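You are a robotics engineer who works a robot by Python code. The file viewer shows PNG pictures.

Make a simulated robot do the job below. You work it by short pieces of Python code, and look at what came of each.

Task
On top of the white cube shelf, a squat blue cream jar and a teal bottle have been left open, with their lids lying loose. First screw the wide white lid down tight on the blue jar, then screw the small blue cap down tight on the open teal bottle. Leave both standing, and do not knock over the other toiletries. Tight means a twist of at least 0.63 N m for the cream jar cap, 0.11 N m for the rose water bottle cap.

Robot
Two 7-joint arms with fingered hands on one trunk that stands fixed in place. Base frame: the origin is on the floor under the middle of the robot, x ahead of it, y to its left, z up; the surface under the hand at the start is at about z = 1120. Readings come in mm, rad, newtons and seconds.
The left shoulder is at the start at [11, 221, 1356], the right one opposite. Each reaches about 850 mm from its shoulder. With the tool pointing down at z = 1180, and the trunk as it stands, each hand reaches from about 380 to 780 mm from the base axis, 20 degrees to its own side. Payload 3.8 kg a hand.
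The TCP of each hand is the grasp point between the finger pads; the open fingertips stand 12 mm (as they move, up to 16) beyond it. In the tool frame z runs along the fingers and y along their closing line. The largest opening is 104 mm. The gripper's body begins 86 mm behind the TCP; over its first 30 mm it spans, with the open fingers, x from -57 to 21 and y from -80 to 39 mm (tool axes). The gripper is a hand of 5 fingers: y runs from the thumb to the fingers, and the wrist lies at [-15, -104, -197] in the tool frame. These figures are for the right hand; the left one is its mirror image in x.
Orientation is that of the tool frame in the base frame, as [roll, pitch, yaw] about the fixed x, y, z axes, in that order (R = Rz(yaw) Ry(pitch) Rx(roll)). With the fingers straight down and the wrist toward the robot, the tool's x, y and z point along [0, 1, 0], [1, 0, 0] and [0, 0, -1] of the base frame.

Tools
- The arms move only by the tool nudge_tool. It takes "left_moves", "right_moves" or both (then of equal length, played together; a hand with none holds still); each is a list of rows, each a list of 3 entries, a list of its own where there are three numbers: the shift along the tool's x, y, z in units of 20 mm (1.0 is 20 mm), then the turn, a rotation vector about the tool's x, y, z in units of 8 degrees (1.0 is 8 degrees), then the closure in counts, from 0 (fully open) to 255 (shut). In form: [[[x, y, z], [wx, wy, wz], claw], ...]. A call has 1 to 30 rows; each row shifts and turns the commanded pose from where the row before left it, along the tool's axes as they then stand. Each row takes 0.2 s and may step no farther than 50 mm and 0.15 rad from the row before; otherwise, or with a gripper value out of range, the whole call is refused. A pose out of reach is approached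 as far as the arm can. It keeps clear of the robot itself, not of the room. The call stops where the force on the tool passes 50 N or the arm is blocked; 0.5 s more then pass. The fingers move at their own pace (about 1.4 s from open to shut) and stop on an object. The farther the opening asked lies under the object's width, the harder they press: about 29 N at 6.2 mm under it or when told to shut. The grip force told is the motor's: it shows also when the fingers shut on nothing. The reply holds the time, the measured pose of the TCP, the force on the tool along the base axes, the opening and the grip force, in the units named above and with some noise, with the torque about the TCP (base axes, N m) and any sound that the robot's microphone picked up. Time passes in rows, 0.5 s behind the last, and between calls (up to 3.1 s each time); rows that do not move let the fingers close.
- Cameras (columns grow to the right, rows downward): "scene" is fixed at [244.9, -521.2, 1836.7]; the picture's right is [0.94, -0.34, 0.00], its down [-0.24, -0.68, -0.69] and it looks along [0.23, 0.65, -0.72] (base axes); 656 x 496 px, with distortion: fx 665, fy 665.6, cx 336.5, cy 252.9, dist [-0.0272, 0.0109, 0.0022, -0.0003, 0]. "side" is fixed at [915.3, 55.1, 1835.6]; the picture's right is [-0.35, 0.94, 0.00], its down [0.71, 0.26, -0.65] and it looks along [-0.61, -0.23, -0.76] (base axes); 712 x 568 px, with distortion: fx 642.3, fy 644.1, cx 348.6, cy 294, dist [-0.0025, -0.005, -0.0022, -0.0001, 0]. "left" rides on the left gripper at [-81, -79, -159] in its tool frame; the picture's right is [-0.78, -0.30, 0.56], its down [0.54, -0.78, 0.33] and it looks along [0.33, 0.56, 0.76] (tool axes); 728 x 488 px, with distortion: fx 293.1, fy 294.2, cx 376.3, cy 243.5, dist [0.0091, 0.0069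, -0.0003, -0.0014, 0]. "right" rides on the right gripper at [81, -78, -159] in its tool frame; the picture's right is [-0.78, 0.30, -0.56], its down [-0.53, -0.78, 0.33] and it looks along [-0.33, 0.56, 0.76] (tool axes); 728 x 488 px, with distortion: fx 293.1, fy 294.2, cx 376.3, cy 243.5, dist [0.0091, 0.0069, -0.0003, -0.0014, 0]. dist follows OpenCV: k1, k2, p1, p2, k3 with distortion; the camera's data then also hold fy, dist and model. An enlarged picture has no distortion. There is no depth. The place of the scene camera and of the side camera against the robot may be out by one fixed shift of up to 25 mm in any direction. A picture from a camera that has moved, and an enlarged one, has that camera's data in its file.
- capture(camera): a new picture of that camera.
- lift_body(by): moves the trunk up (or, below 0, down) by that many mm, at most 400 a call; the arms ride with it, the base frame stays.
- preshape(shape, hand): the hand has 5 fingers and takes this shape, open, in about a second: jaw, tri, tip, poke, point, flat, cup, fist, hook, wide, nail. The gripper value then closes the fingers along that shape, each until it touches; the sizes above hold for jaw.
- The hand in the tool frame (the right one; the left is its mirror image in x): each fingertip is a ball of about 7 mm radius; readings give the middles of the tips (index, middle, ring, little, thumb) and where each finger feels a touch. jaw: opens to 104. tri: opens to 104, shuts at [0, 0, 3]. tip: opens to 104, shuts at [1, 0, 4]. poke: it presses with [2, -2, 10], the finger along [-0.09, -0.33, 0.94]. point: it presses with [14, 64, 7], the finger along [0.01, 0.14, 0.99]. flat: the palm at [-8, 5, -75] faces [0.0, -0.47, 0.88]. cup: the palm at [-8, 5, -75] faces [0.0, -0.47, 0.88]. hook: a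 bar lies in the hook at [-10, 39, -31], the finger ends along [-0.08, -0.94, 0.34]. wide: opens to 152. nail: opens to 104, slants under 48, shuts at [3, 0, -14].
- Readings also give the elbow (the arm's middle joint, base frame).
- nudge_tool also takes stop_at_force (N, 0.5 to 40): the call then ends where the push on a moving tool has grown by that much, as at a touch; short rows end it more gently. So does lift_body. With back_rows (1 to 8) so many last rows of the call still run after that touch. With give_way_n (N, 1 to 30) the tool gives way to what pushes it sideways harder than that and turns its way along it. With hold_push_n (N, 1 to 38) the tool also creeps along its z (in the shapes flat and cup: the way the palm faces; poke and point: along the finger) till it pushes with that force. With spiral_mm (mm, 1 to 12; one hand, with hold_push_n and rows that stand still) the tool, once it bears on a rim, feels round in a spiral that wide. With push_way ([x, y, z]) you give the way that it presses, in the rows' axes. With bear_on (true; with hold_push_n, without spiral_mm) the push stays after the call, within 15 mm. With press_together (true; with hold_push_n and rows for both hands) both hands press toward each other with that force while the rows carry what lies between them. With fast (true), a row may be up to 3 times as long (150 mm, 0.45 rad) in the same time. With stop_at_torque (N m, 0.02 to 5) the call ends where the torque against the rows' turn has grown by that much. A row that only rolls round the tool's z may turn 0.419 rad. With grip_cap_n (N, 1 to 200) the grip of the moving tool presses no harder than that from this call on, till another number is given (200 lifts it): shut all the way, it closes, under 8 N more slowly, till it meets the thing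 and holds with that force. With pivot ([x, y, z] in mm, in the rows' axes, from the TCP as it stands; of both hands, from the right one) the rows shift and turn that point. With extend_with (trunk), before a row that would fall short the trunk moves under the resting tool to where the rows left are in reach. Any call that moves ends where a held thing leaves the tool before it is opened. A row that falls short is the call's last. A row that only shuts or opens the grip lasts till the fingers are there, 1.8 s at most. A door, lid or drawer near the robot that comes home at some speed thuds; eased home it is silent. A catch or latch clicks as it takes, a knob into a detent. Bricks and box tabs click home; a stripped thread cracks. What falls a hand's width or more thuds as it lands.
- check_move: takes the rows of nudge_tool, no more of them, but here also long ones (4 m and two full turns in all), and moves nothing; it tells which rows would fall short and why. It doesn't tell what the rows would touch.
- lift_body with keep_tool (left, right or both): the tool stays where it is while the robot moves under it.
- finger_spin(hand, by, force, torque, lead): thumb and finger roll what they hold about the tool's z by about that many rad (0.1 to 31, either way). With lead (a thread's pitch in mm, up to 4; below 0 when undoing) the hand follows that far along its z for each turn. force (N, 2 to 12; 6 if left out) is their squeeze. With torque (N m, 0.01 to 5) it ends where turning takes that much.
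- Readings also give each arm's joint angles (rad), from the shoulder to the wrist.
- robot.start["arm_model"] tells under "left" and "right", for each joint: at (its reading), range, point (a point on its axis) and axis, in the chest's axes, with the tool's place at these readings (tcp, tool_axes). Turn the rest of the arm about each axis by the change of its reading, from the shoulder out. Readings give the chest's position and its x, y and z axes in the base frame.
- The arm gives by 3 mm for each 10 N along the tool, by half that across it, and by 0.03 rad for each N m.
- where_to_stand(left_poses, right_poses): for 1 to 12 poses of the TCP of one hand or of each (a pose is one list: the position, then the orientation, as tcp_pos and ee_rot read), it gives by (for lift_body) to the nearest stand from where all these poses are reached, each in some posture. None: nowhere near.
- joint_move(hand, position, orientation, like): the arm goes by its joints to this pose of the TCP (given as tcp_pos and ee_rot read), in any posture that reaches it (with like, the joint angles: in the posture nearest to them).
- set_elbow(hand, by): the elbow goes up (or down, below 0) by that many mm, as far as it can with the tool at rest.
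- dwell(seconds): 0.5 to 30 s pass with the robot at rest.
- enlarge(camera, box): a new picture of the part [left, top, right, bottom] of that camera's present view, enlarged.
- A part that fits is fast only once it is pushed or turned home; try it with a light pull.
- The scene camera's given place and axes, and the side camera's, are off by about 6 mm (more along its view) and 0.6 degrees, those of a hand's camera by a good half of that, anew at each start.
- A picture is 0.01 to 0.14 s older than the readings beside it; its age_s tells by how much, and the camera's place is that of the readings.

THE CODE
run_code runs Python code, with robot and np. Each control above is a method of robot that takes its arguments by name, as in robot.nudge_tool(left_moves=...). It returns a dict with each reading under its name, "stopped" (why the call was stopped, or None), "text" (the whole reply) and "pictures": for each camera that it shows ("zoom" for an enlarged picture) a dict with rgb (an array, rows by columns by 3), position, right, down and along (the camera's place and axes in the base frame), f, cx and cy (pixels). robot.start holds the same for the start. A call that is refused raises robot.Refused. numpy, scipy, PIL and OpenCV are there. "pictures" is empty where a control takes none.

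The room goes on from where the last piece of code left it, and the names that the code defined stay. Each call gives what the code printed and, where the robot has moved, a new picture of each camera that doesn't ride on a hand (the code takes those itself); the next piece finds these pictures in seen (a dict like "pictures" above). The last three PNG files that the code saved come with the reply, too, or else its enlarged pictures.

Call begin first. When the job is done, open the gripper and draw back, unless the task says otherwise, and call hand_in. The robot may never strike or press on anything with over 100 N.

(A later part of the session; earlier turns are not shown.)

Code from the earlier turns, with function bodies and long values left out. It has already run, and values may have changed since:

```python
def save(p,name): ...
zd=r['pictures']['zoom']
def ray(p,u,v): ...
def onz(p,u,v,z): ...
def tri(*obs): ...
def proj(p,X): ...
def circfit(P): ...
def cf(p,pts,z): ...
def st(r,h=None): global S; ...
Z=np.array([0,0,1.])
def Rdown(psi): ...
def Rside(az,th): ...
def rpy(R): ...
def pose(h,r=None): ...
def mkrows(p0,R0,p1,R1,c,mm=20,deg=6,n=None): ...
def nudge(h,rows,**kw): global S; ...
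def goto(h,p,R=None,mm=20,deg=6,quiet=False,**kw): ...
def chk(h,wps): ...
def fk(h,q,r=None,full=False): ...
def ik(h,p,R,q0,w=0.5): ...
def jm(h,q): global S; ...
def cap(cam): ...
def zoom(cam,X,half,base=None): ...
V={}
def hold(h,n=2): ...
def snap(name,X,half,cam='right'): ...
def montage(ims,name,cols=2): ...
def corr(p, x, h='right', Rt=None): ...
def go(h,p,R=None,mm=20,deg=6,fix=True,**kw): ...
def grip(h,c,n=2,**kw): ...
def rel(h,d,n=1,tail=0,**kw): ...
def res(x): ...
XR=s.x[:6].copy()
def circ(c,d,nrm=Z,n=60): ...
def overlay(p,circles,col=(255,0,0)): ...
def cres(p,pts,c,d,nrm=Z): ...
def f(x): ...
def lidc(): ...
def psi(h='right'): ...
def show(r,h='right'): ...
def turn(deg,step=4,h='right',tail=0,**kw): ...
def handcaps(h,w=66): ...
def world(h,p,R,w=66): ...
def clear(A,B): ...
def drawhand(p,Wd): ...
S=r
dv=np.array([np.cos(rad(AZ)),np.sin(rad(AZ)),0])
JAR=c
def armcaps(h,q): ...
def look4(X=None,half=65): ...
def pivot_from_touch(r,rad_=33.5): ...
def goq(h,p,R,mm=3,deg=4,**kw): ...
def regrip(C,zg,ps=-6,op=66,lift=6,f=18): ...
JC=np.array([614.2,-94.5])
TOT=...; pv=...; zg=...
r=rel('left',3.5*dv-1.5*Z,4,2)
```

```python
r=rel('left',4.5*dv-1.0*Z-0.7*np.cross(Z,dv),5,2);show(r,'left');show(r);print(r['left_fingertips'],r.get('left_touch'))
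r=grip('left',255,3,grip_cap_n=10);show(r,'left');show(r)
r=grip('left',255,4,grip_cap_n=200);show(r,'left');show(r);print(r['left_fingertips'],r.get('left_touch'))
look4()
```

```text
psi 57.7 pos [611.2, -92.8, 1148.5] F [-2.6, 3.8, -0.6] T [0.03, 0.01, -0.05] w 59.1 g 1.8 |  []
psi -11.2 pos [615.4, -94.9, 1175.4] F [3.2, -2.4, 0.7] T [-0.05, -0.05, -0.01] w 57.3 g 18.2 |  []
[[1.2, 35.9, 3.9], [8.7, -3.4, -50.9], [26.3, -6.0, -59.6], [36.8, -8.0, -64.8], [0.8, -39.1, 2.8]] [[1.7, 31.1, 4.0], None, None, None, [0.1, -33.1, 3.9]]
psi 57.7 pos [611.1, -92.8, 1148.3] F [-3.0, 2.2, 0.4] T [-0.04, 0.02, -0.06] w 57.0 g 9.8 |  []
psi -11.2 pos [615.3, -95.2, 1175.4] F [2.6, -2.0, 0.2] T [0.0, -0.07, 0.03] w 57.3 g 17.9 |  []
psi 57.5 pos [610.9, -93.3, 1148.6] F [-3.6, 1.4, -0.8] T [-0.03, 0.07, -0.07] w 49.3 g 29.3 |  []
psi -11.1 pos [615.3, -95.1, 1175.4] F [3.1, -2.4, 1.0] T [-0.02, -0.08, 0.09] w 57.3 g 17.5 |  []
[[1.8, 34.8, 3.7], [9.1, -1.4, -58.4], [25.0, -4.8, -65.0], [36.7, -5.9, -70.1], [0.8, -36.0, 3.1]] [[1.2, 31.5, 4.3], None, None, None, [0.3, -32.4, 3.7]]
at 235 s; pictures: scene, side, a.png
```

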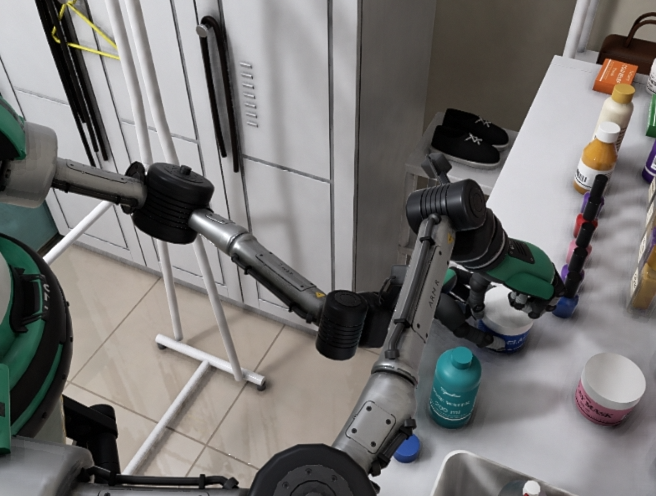

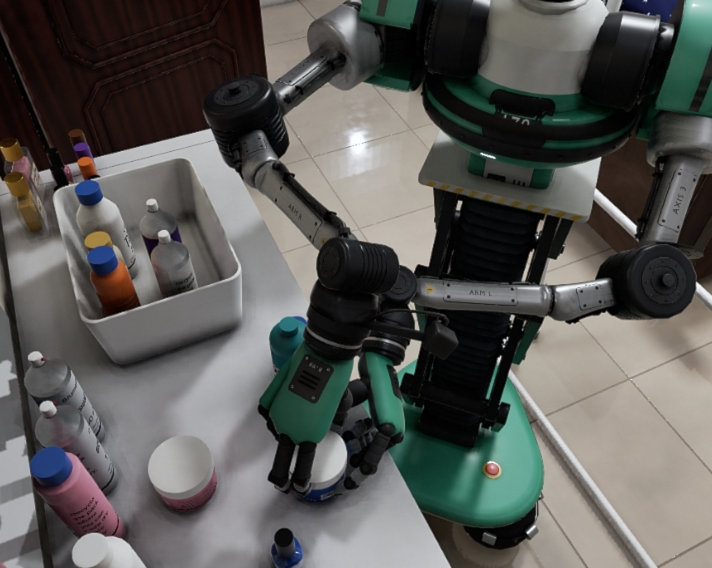

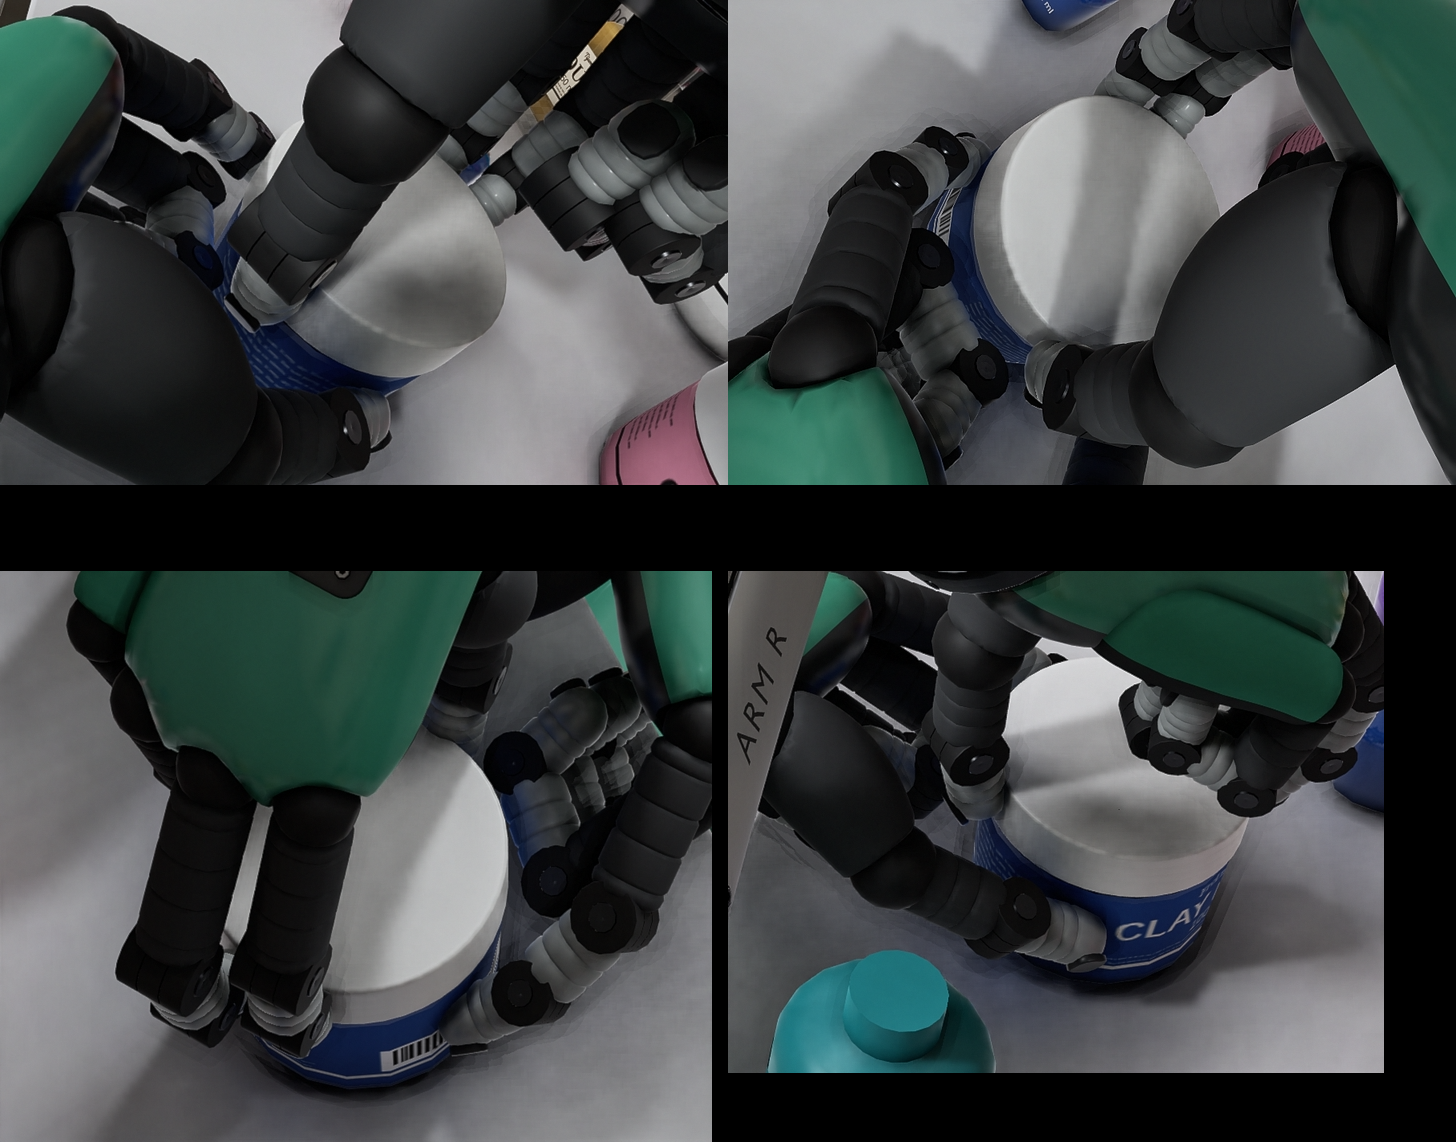

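```python
pv=pivot_from_touch(S);p,R=pose('right');JC=(p+R@np.array(pv))[:2];print(pv,JC)
r=regrip(JC-0.5*dv[:2],1174.6,ps=0,op=70,lift=1.5,f=200);show(r,'left')
pv=pivot_from_touch(r);print(pv)
r=grip('right',255,3,hold_push_n=3);show(r)
for i in range(6):
    r=turn(3,1,pivot=pv,tail=2,stop_at_torque=0.25);show(r,'left')
    if r['right_ft_torque'][2]>0.62 or r['stopped']:break
print(r['right_touch'],r['left_touch'])
look4()
```

```text
[-1.8834858179359122, 1.3709616265834215, 0.0] [616.283 -97.212]
psi -0.2 pos [617.1, -97.0, 1172.5] F [0.7, -0.2, -0.4] T [-0.01, 0.03, -0.01] w 53.3 g 29.3 |  []
  touch [[8.8, 32.9, 4.1], [-6.6, 34.2, 4.2], None, None, [-0.4, -31.5, 3.2]]
psi 57.8 pos [610.4, -92.4, 1148.9] F [-1.0, -0.5, 1.8] T [-0.01, -0.02, 0.03] w 48.2 g 29.4 |  []
[-0.5997091586473683, 1.3462585214527096, 0.0]
psi -0.2 pos [617.0, -96.7, 1172.0] F [1.2, 0.0, 3.1] T [0.0, 0.07, -0.07] w 53.3 g 28.8 |  []
psi -2.6 pos [615.7, -97.2, 1173.0] F [0.5, 0.5, 5.1] T [-0.05, 0.08, 0.18] w 52.7 g 29.7 |  []
psi 57.5 pos [610.2, -92.7, 1149.0] F [-0.5, -0.8, 1.2] T [-0.08, 0.01, -0.12] w 48.2 g 29.6 |  []
psi -5.2 pos [618.0, -96.2, 1173.7] F [-0.3, -2.3, 3.9] T [0.02, 0.07, 0.34] w 52.3 g 29.1 |  []
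psi 57.2 pos [610.2, -92.4, 1149.0] F [0.1, 1.2, 0.0] T [-0.14, 0.04, -0.31] w 48.4 g 29.0 |  []
psi -8.0 pos [618.0, -98.3, 1172.1] F [-0.7, -1.6, 3.8] T [0.02, 0.05, 0.47] w 52.5 g 28.8 |  []
psi 56.9 pos [610.2, -92.7, 1148.9] F [1.3, 1.7, -0.2] T [-0.13, 0.07, -0.43] w 48.8 g 28.9 |  []
psi -10.8 pos [616.6, -97.4, 1172.1] F [0.8, -2.9, 3.9] T [0.0, 0.05, 0.51] w 51.9 g 29.0 |  []
psi 56.9 pos [610.5, -92.3, 1149.4] F [-1.3, 1.7, -0.1] T [-0.11, 0.08, -0.47] w 49.0 g 29.1 |  []
psi -13.8 pos [616.8, -97.6, 1171.8] F [-1.0, -2.6, 3.6] T [0.01, 0.01, 0.68] w 51.5 g 28.6 |  []
psi 56.7 pos [610.6, -92.4, 1149.2] F [0.3, 2.0, -0.5] T [-0.07, 0.1, -0.6] w 49.1 g 28.9 |  []
[[9.1, 33.3, 4.5], [-6.6, 34.5, 4.4], None, None, [0.4, -31.8, 3.7]] [[0.2, 31.0, 4.1], None, None, None, [0.1, -32.0, 3.3]]
at 252 s; pictures: scene, side, a.png
```

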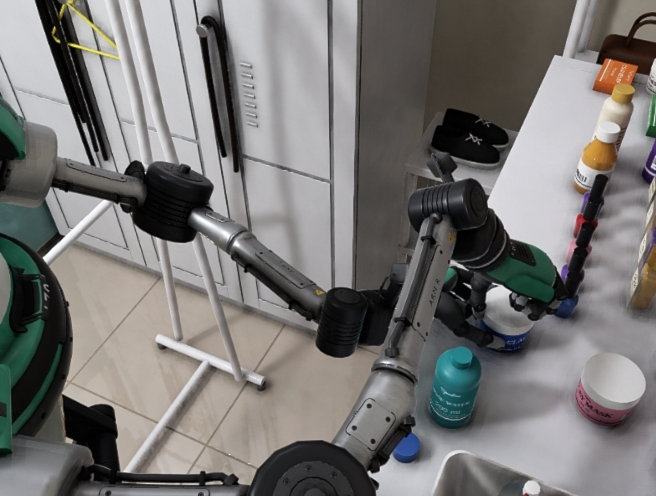

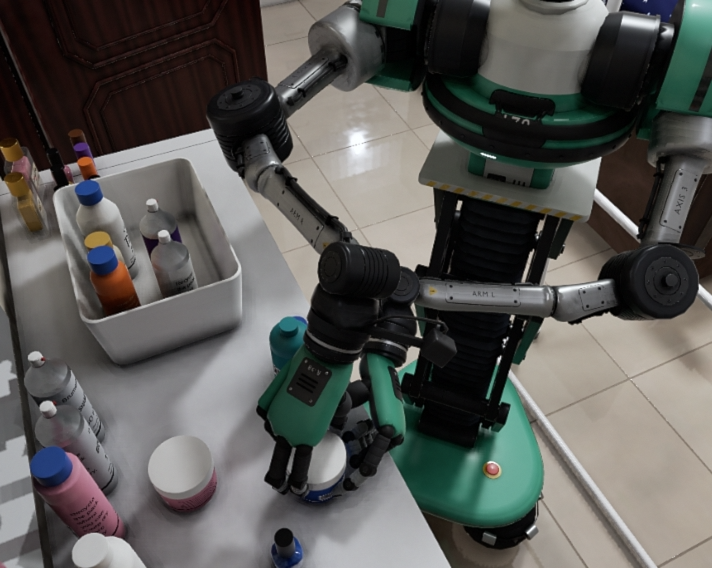

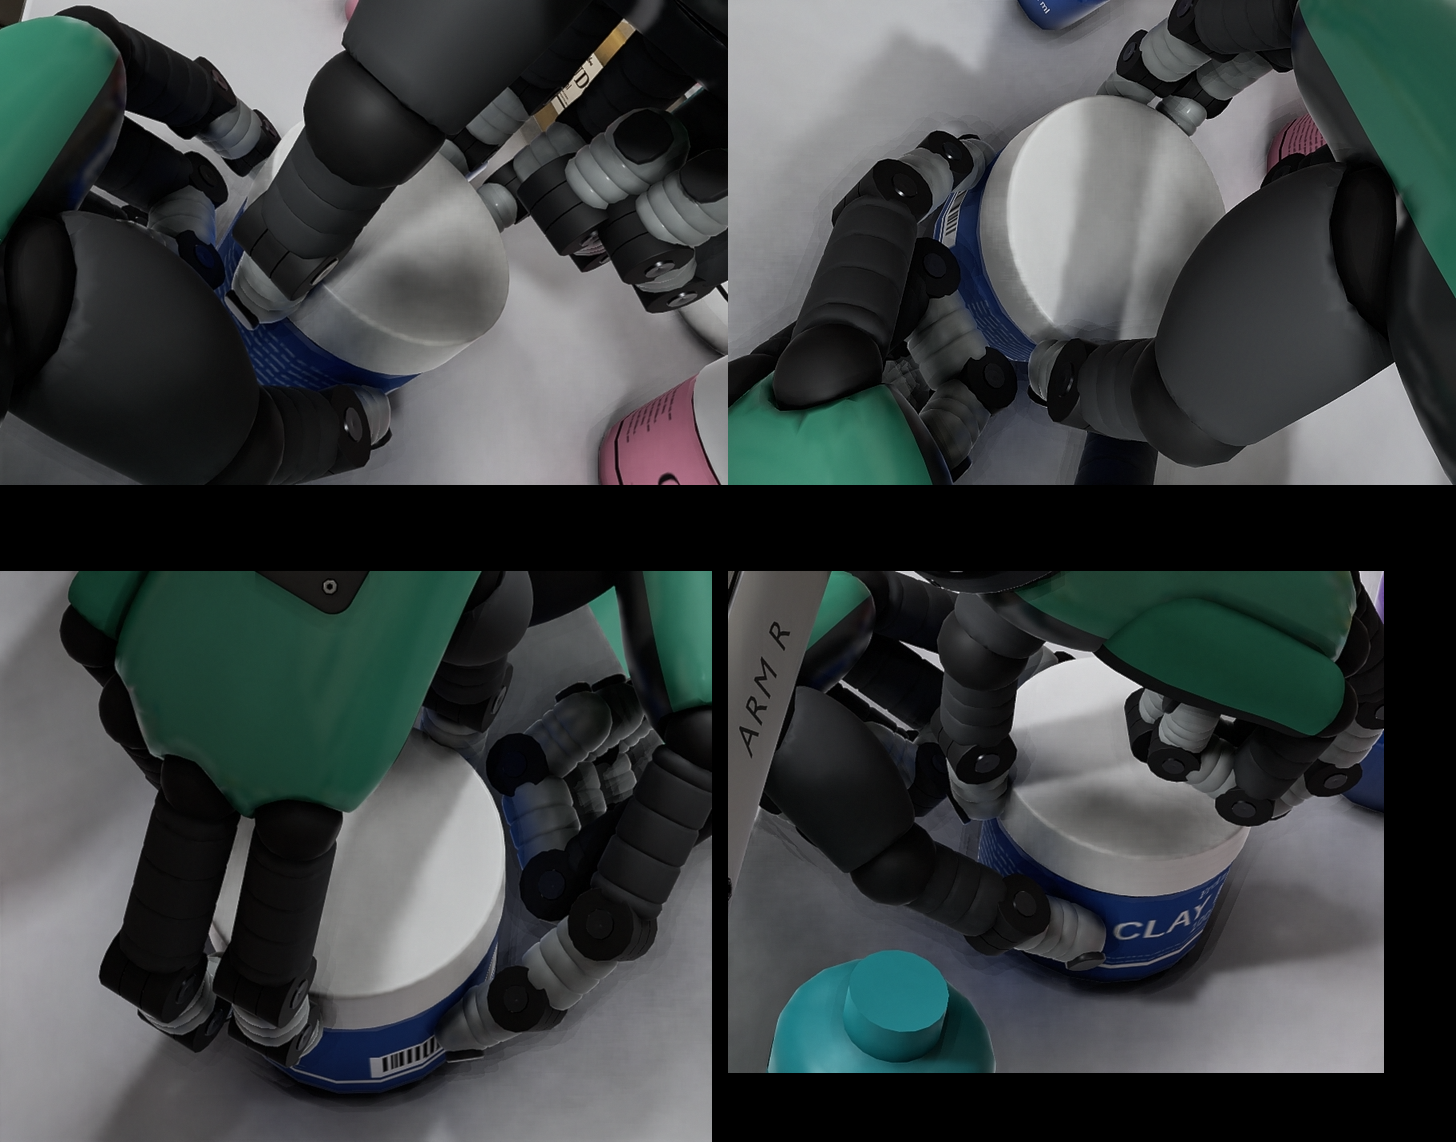

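```python
def meanT(n=4):
    A=[];B=[]
    for i in range(n):
        r=robot.dwell(seconds=0.5);A.append(r['right_ft_torque']);B.append(r['left_ft_torque'])
    return np.mean(A,0),np.mean(B,0)
for i in range(5):
    r=turn(2,1,pivot=pv,tail=2,stop_at_torque=0.25);show(r,'left');print('  ',r['right_touch'],r['left_touch'])
    if (r['right_ft_torque'][2]-r['left_ft_torque'][2])/2>0.78 or r['stopped'] or r['left_touch'][1] is not None:break
print(meanT(3))
look4()
```

```text
psi -15.7 pos [616.9, -97.8, 1171.8] F [-0.1, -1.6, 4.1] T [0.01, -0.06, 0.69] w 51.4 g 29.2 |  []
psi 56.5 pos [610.6, -92.5, 1149.1] F [-1.2, 1.8, -1.0] T [-0.09, 0.02, -0.68] w 49.0 g 29.2 |  []
   [[8.5, 32.8, 4.0], [-7.6, 34.3, 3.6], None, None, [-0.7, -31.7, 3.1]] [[0.3, 31.5, 4.4], None, None, None, [-0.3, -31.7, 3.7]]
psi -17.4 pos [617.1, -97.4, 1171.9] F [-0.1, -3.0, 2.3] T [0.0, 0.0, 0.75] w 51.4 g 28.7 |  []
psi 56.5 pos [610.8, -92.2, 1149.1] F [-0.2, 2.7, -2.2] T [-0.08, 0.08, -0.76] w 49.4 g 28.9 |  []
   [[9.5, 32.6, 3.7], [-7.4, 34.2, 4.4], None, None, [1.0, -32.0, 2.4]] [[0.5, 31.7, 3.6], None, None, None, [0.2, -32.0, 3.8]]
psi -19.5 pos [616.2, -96.2, 1172.5] F [-0.7, -2.4, 3.2] T [0.03, 0.01, 0.86] w 51.3 g 28.8 |  []
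psi 56.3 pos [610.5, -92.4, 1149.1] F [1.0, 2.3, -1.8] T [-0.1, 0.06, -0.85] w 49.2 g 29.1 |  []
   [[7.5, 33.0, 4.0], [-8.6, 33.6, 3.8], None, None, [0.9, -33.2, 3.0]] [[-0.8, 32.0, 3.8], None, None, None, [0.5, -31.2, 3.9]]
(array([0.017, 0.   , 0.853]), array([-0.073,  0.067, -0.843]))
at 257 s; pictures: scene, side, a.png
```

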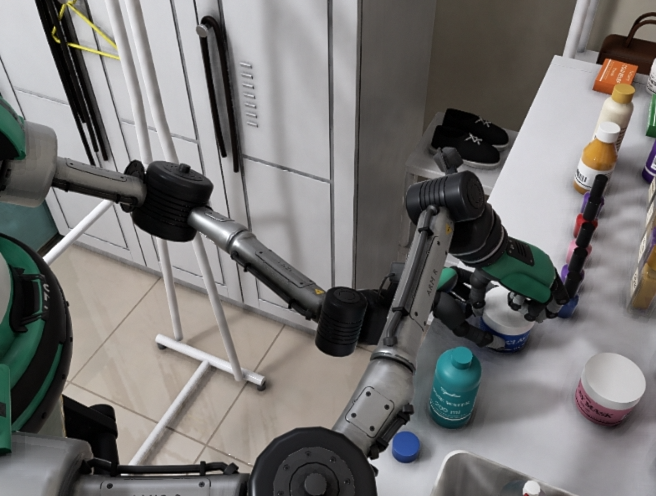

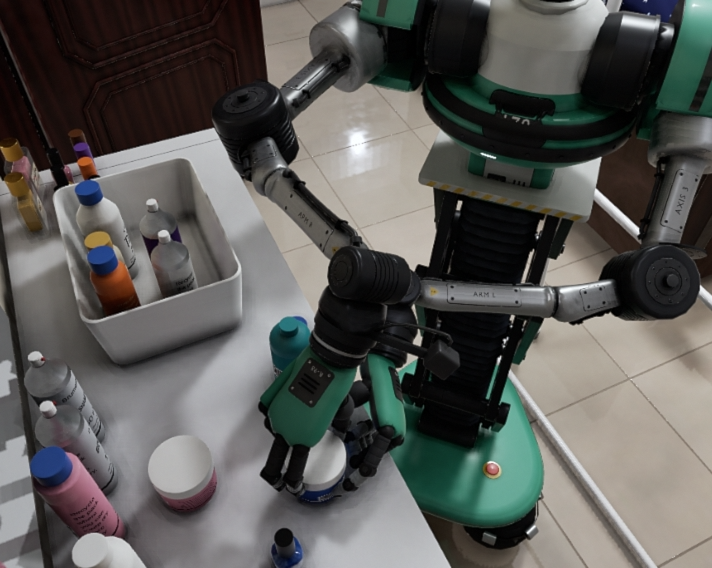

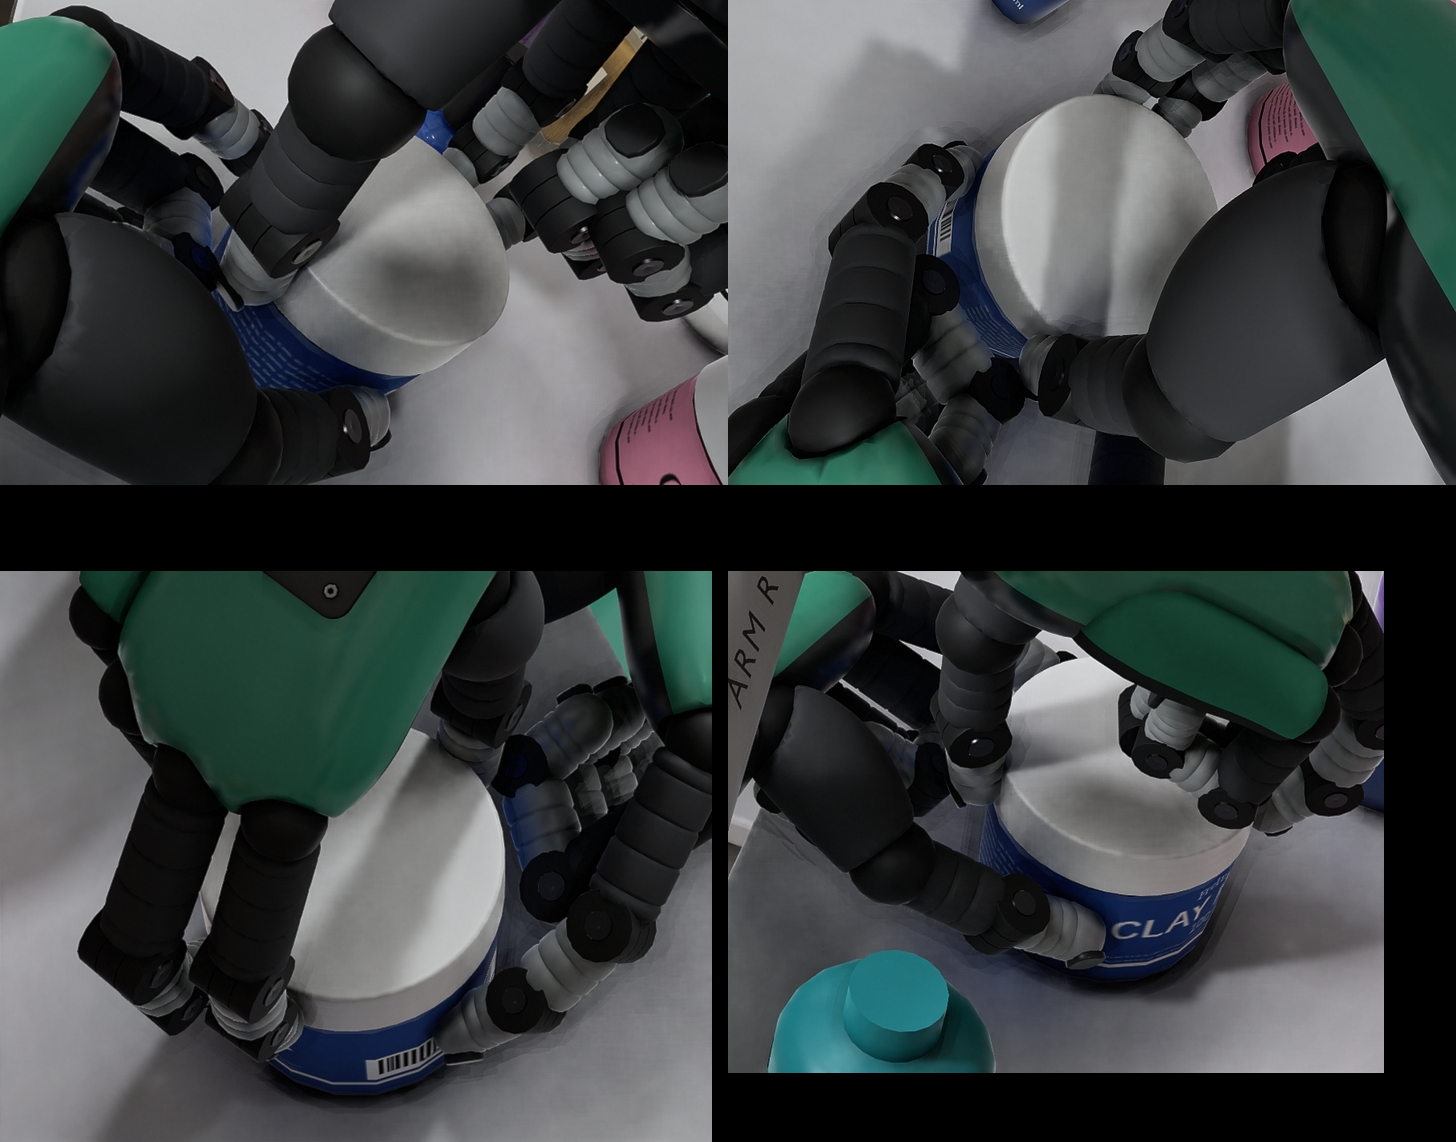

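```python
for i in range(8):
    r=turn(-2,1,pivot=pv,tail=2)
    if r['right_ft_torque'][2]<0.17:break
r=rel('right',(0,0,0.8),1,1)
r=grip('right',255,2,grip_cap_n=5);show(r)
r=grip('right',75,2);show(r);show(r,'left')
r=rel('right',(0,0,12),4,1);show(r)
r=rel('right',(0,0,70),6,2);show(r);show(r,'left')
look4()
```

```text
psi -18.0 pos [617.0, -96.9, 1173.2] F [1.0, -2.5, 3.9] T [0.05, -0.01, 0.69] w 51.5 g 28.8 |  []
psi -15.9 pos [617.3, -96.8, 1173.3] F [1.2, -3.4, 4.0] T [-0.02, -0.06, 0.54] w 51.5 g 29.2 |  []
psi -14.4 pos [617.5, -96.6, 1173.6] F [0.6, -2.4, 3.1] T [-0.03, -0.02, 0.41] w 51.5 g 29.0 |  []
psi -12.7 pos [618.1, -97.6, 1172.6] F [2.6, -3.1, 4.4] T [-0.07, -0.04, 0.27] w 51.5 g 28.6 |  []
psi -10.9 pos [618.2, -97.5, 1172.7] F [2.3, -2.8, 5.1] T [-0.05, -0.04, 0.04] w 51.5 g 29.0 |  []
psi -11.1 pos [616.5, -96.0, 1171.8] F [1.6, -0.8, 2.2] T [0.02, -0.05, -0.06] w 59.3 g 6.3 |  []
psi -11.1 pos [618.6, -97.2, 1173.5] F [0.3, -0.6, -0.3] T [0.01, -0.01, 0.0] w 73.8 g 0.1 |  []
psi 57.7 pos [612.3, -92.5, 1148.5] F [0.5, 0.0, 0.4] T [0.05, -0.03, 0.01] w 48.5 g 29.5 |  []
psi -11.1 pos [616.9, -96.4, 1183.3] F [-0.5, 0.6, -0.5] T [0.01, -0.02, 0.0] w 73.8 g 0.0 |  []
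psi -11.1 pos [616.9, -96.2, 1254.2] F [-0.1, -0.2, 0.3] T [-0.01, -0.01, 0.01] w 73.8 g 0.0 |  []
psi 57.7 pos [612.4, -92.4, 1148.4] F [0.1, 0.8, -0.4] T [0.04, 0.01, 0.0] w 48.5 g 28.7 |  []
at 269 s; pictures: scene, side, a.png
```

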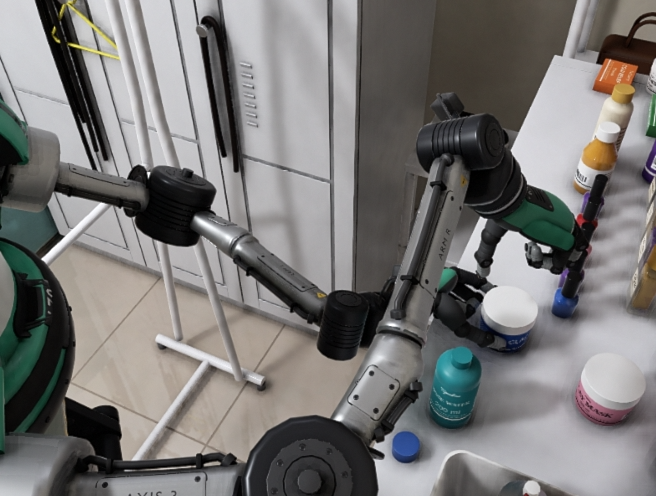

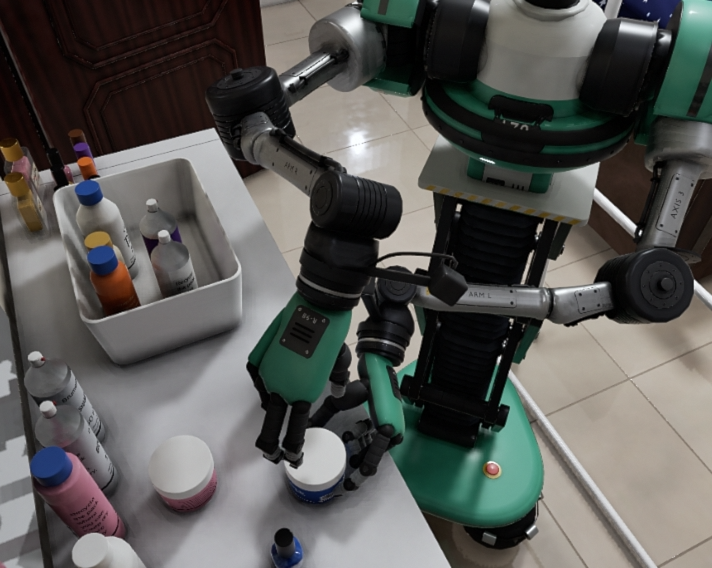

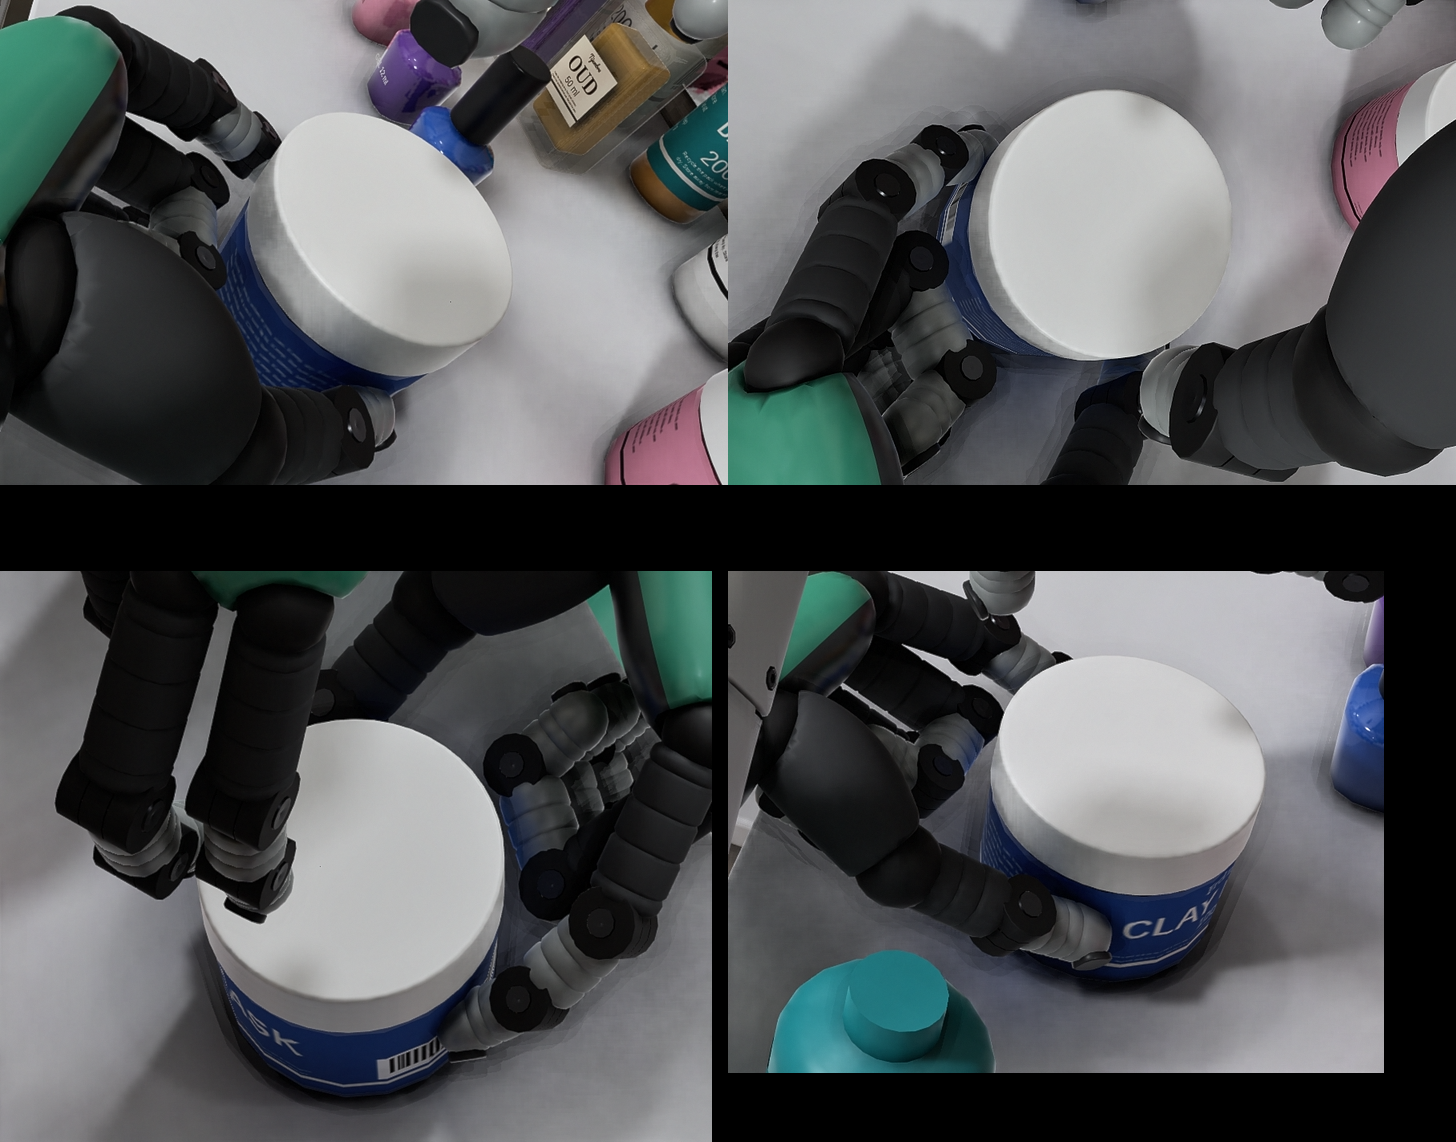

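```python
r=grip('left',255,3,grip_cap_n=3)
R=pose('left')[1];d=(R.T@(-2.0*dv+0.3*Z)/20).tolist()
r=nudge('left',[[[0,0,0],[0,0,0],85]]+[[d,[0,0,0],85]]*4+[[d,[0,0,0],45]]*2);show(r,'left')
r=rel('left',-30*dv+8*Z,6,0);r=rel('left',-90*dv+25*Z,8,2);show(r,'left')
zd2=robot.enlarge(camera='side',box=[230,300,470,568])['pictures']['zoom']
snap('jar9',(*JAR,1165),55)
montage([zd,zd2,V['jar9'],snap('Ljar9',(*JAR,1150),55,'left')],'a.png')
```

```text
psi 57.7 pos [600.1, -84.7, 1150.2] F [1.6, 0.4, 1.4] T [0.05, 0.09, -0.03] w 87.4 g 0.0 |  []
psi 57.8 pos [497.9, -25.2, 1183.5] F [-1.0, 0.5, 0.3] T [-0.02, 0.0, -0.03] w 87.4 g 0.0 |  []
at 276 s; pictures: scene, side, a.png
```

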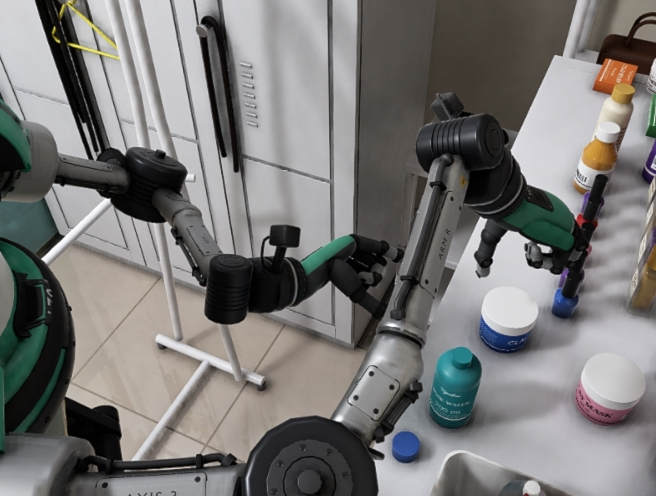

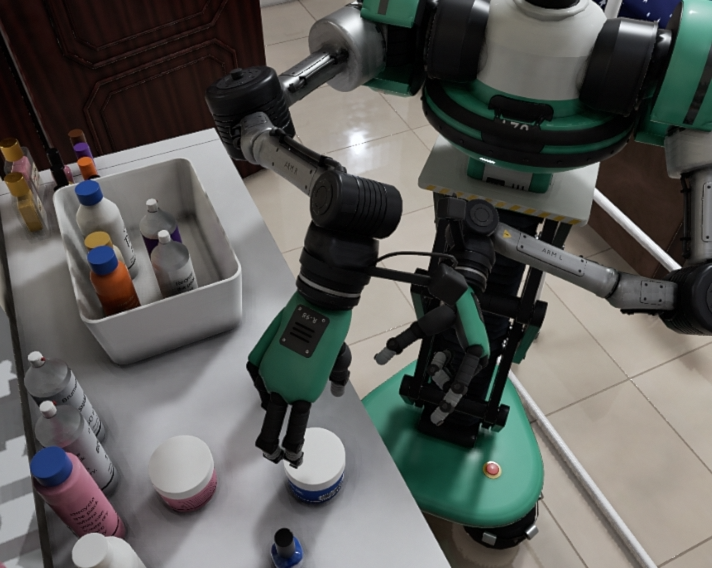

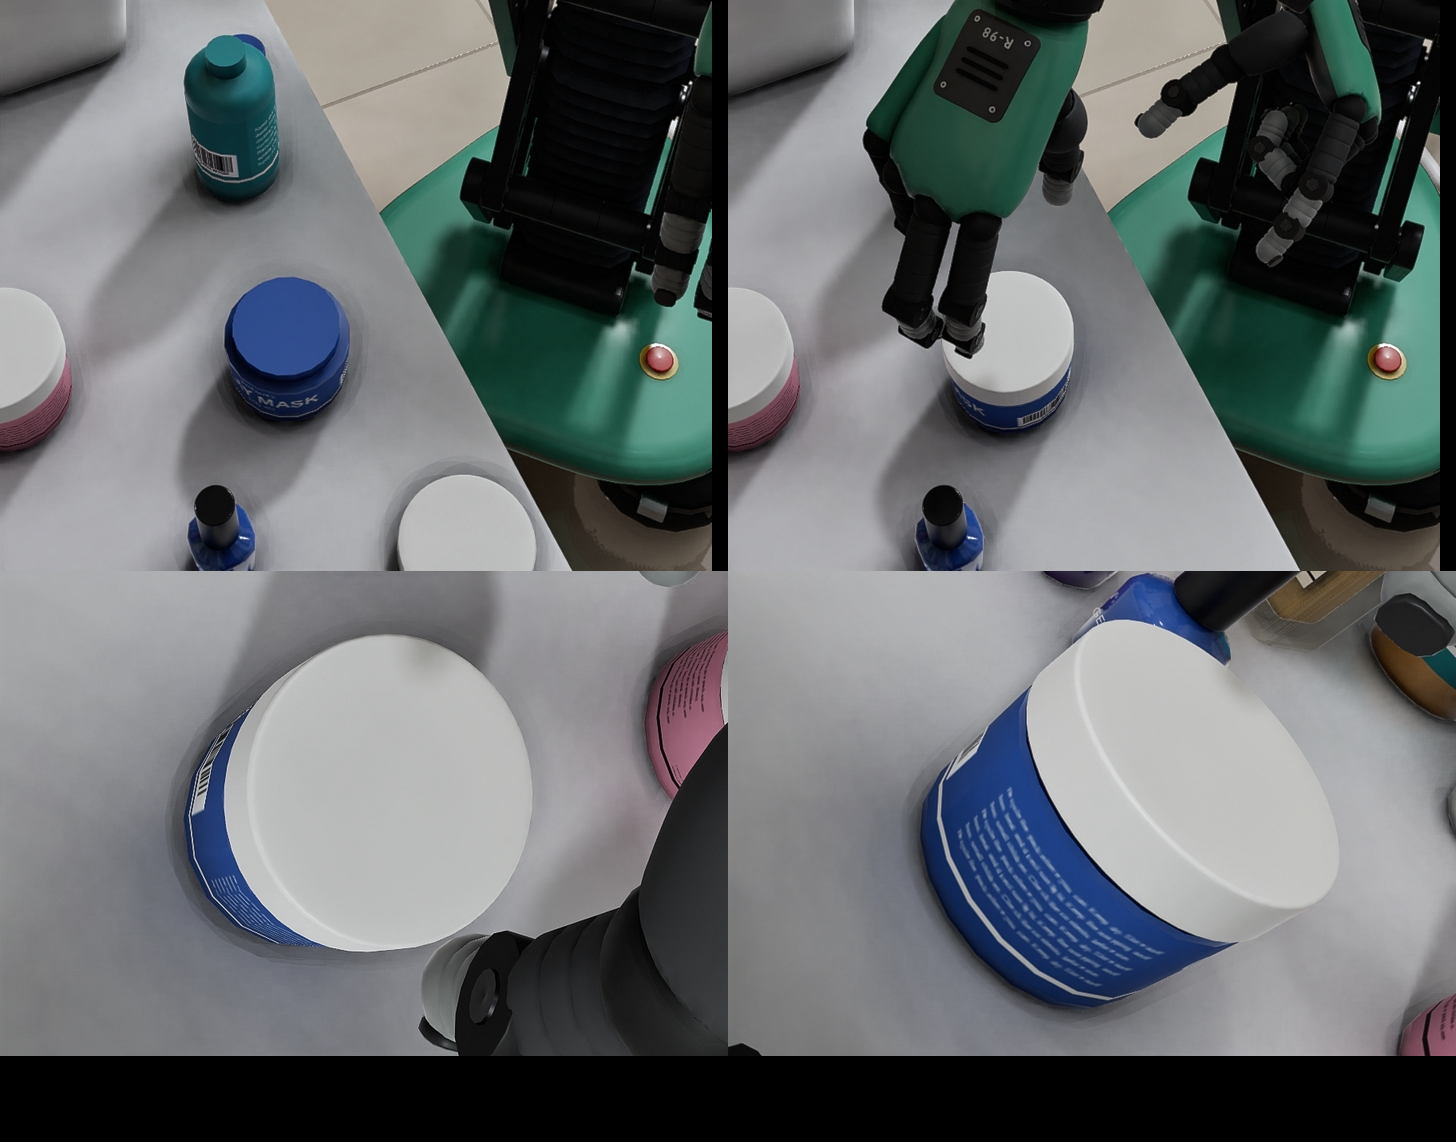

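```python
pts=[(385,64),(455,85),(510,140),(532,220),(515,295),(470,355),(385,378),(315,360),(265,305),(250,230),(268,145),(320,84)]
c,dd,e=cf(corr(V['jar9'],XR),pts,1174.5);print(c,dd,e)
go('left',(470,90,1225),Rside(-43,25),mm=20,fix=False)
r=grip('right',55,2)
go('right',np.r_[c-np.array([0.5,0]),1200],Rdown(-25),mm=10)
go('right',np.r_[c-np.array([0.5,0]),1173.5],Rdown(-25),mm=5,stop_at_force=3)
r=grip('right',255,3,grip_cap_n=8);show(r);pv=pivot_from_touch(r);print(pv)
r=rel('right',(0,0,2.5),3,2);show(r)
r=turn(-55,2.5,pivot=pv,tail=2,stop_at_torque=0.12)
r=rel('right',(0,0,-5),10,stop_at_force=1.5);show(r)
r=grip('right',55,3);show(r)
r=rel('right',(0,0,15),4,0);r=rel('right',(0,0,105),8,2);show(r)
zd2=robot.enlarge(camera='side',box=[230,300,470,568])['pictures']['zoom']
montage([zd2,snap('Ljar10',(*JAR,1150),55,'left')],'a.png')
```

```text
[ 619.516 -100.031] 67.92723935442378 0.4555767958310093
left pos [471.7, 93.3, 1225.1] rot [-3.135, 1.14, 2.399] F [0.0, -0.5, -0.1] T [0.02, 0.03, 0.0] w 87.7 g 0.0
right pos [621.0, -100.5, 1200.8] rot [-3.141, 0.001, 1.13] F [-1.1, 0.5, -0.9] T [0.01, -0.07, -0.01] w 81.6 g 0.1
right pos [619.4, -99.4, 1173.8] rot [3.134, -0.001, 1.131] F [0.1, -0.1, 0.8] T [0.04, 0.01, 0.01] w 81.6 g 0.0
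psi -25.2 pos [619.5, -99.6, 1173.7] F [1.1, -0.1, 0.4] T [-0.03, -0.03, 0.02] w 62.2 g 7.9 |  []
[-0.2956928091655953, -1.6564389571487101, 0.0]
psi -25.2 pos [620.5, -100.7, 1175.3] F [-0.2, 0.7, -1.5] T [0.01, -0.01, 0.0] w 60.6 g 8.0 |  []
psi 30.1 pos [621.0, -98.6, 1174.1] F [0.2, 0.7, -1.2] T [0.02, -0.02, -0.01] w 60.6 g 8.0 |  []
psi 30.1 pos [620.8, -100.8, 1173.2] F [0.1, -0.3, 0.8] T [0.02, -0.03, 0.02] w 60.8 g 8.1 | stopped in row 8 (right hand): the force on the tool changed by as much as was asked; the commanded pose now lies on the row's line, as far along as the tool got []
psi 30.1 pos [621.0, -100.6, 1172.8] F [-0.9, -0.5, -0.9] T [-0.04, 0.01, 0.02] w 81.9 g 0.0 |  []
psi 30.0 pos [621.7, -98.1, 1293.0] F [-0.5, 0.8, 0.3] T [0.04, -0.02, 0.0] w 81.9 g 0.1 |  []
at 302 s; pictures: scene, side, a.png
```

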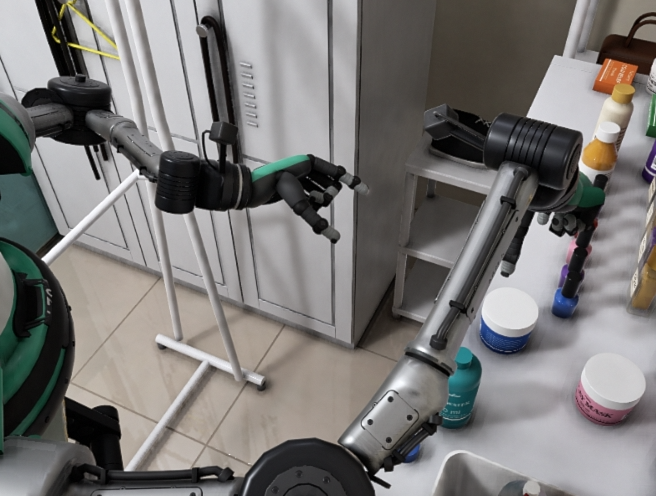

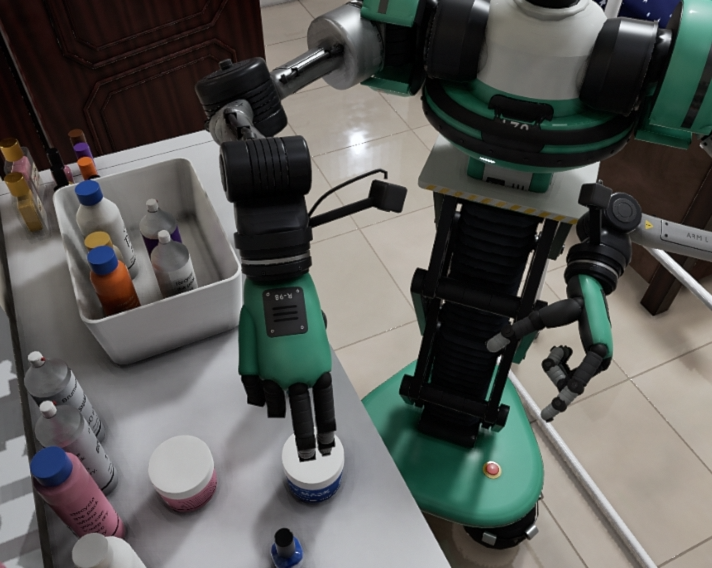

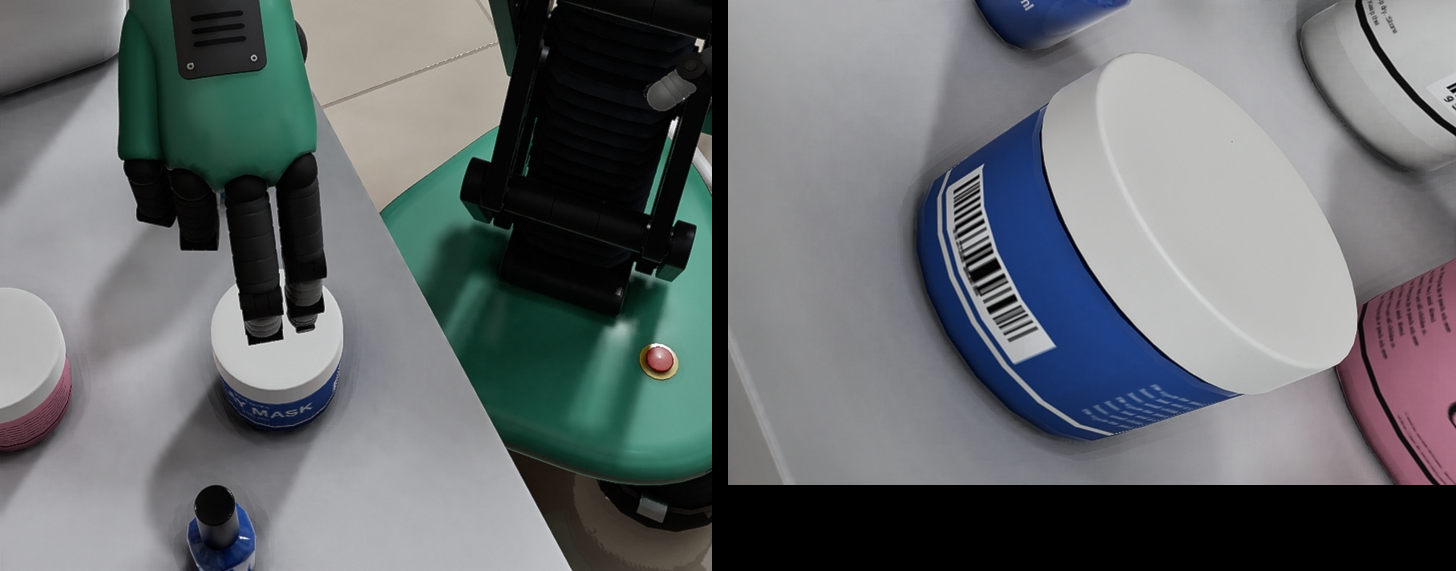

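```python
BOT=np.array([505.,-176.]);CAP=np.array([434.,-203.])
chk('right',[(np.r_[BOT,1300],Rdown(60)),(np.r_[BOT,1300],Rdown(-40)),(np.r_[CAP,1290],Rdown(-40)),(np.r_[CAP,1133],Rdown(-40)),(np.r_[CAP,1270],Rdown(-40)),(np.r_[BOT,1270],Rdown(-40)),(np.r_[BOT,1240],Rdown(60))])
go('right',np.r_[BOT,1300],Rdown(60),mm=15,deg=4,fix=False)
snap('b1',(*BOT,1225),40);snap('c1',(*CAP,1135),40)
go('right',np.r_[BOT,1300],Rdown(10),mm=15,deg=4,fix=False)
snap('b2',(*BOT,1225),40);snap('c2',(*CAP,1135),40)
go('right',np.r_[BOT,1300],Rdown(-45),mm=15,deg=4,fix=False)
snap('b3',(*BOT,1225),40);snap('c3',(*CAP,1135),40)
montage([V[k] for k in('b1','b2','b3','c1')],'a.png');montage([V['c2'],V['c3'],cap('right')],'b.png')
print(S['right_joint angles'],S['right_elbow'])
```

```text
every row is in reach
right fingertips at the last pose, as now bent (base frame): [[519.0, -132.0, 1235.0], [535.0, -141.0, 1235.0], [522.0, -196.0, 1294.0], [531.0, -202.0, 1301.0], [478.0, -219.0, 1236.0]]
right pos [505.0, -179.6, 1298.3] rot [-3.141, -0.006, 2.618] F [0.5, 0.9, -0.4] T [0.0, 0.01, 0.02] w 81.9 g 0.1
right pos [503.9, -173.3, 1301.5] rot [3.136, -0.005, 1.741] F [0.5, 0.6, -0.3] T [0.05, 0.04, 0.02] w 81.9 g 0.1
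right pos [503.5, -176.9, 1299.6] rot [3.14, 0.001, 0.786] F [-0.1, 0.8, 0.4] T [-0.07, -0.04, 0.0] w 81.9 g 0.2
[1.756, 0.672, -1.363, 1.735, 1.093, -1.991, 1.646] [254.3, -381.8, 1397.6]
at 313 s; pictures: scene, side, a.png, b.png
```

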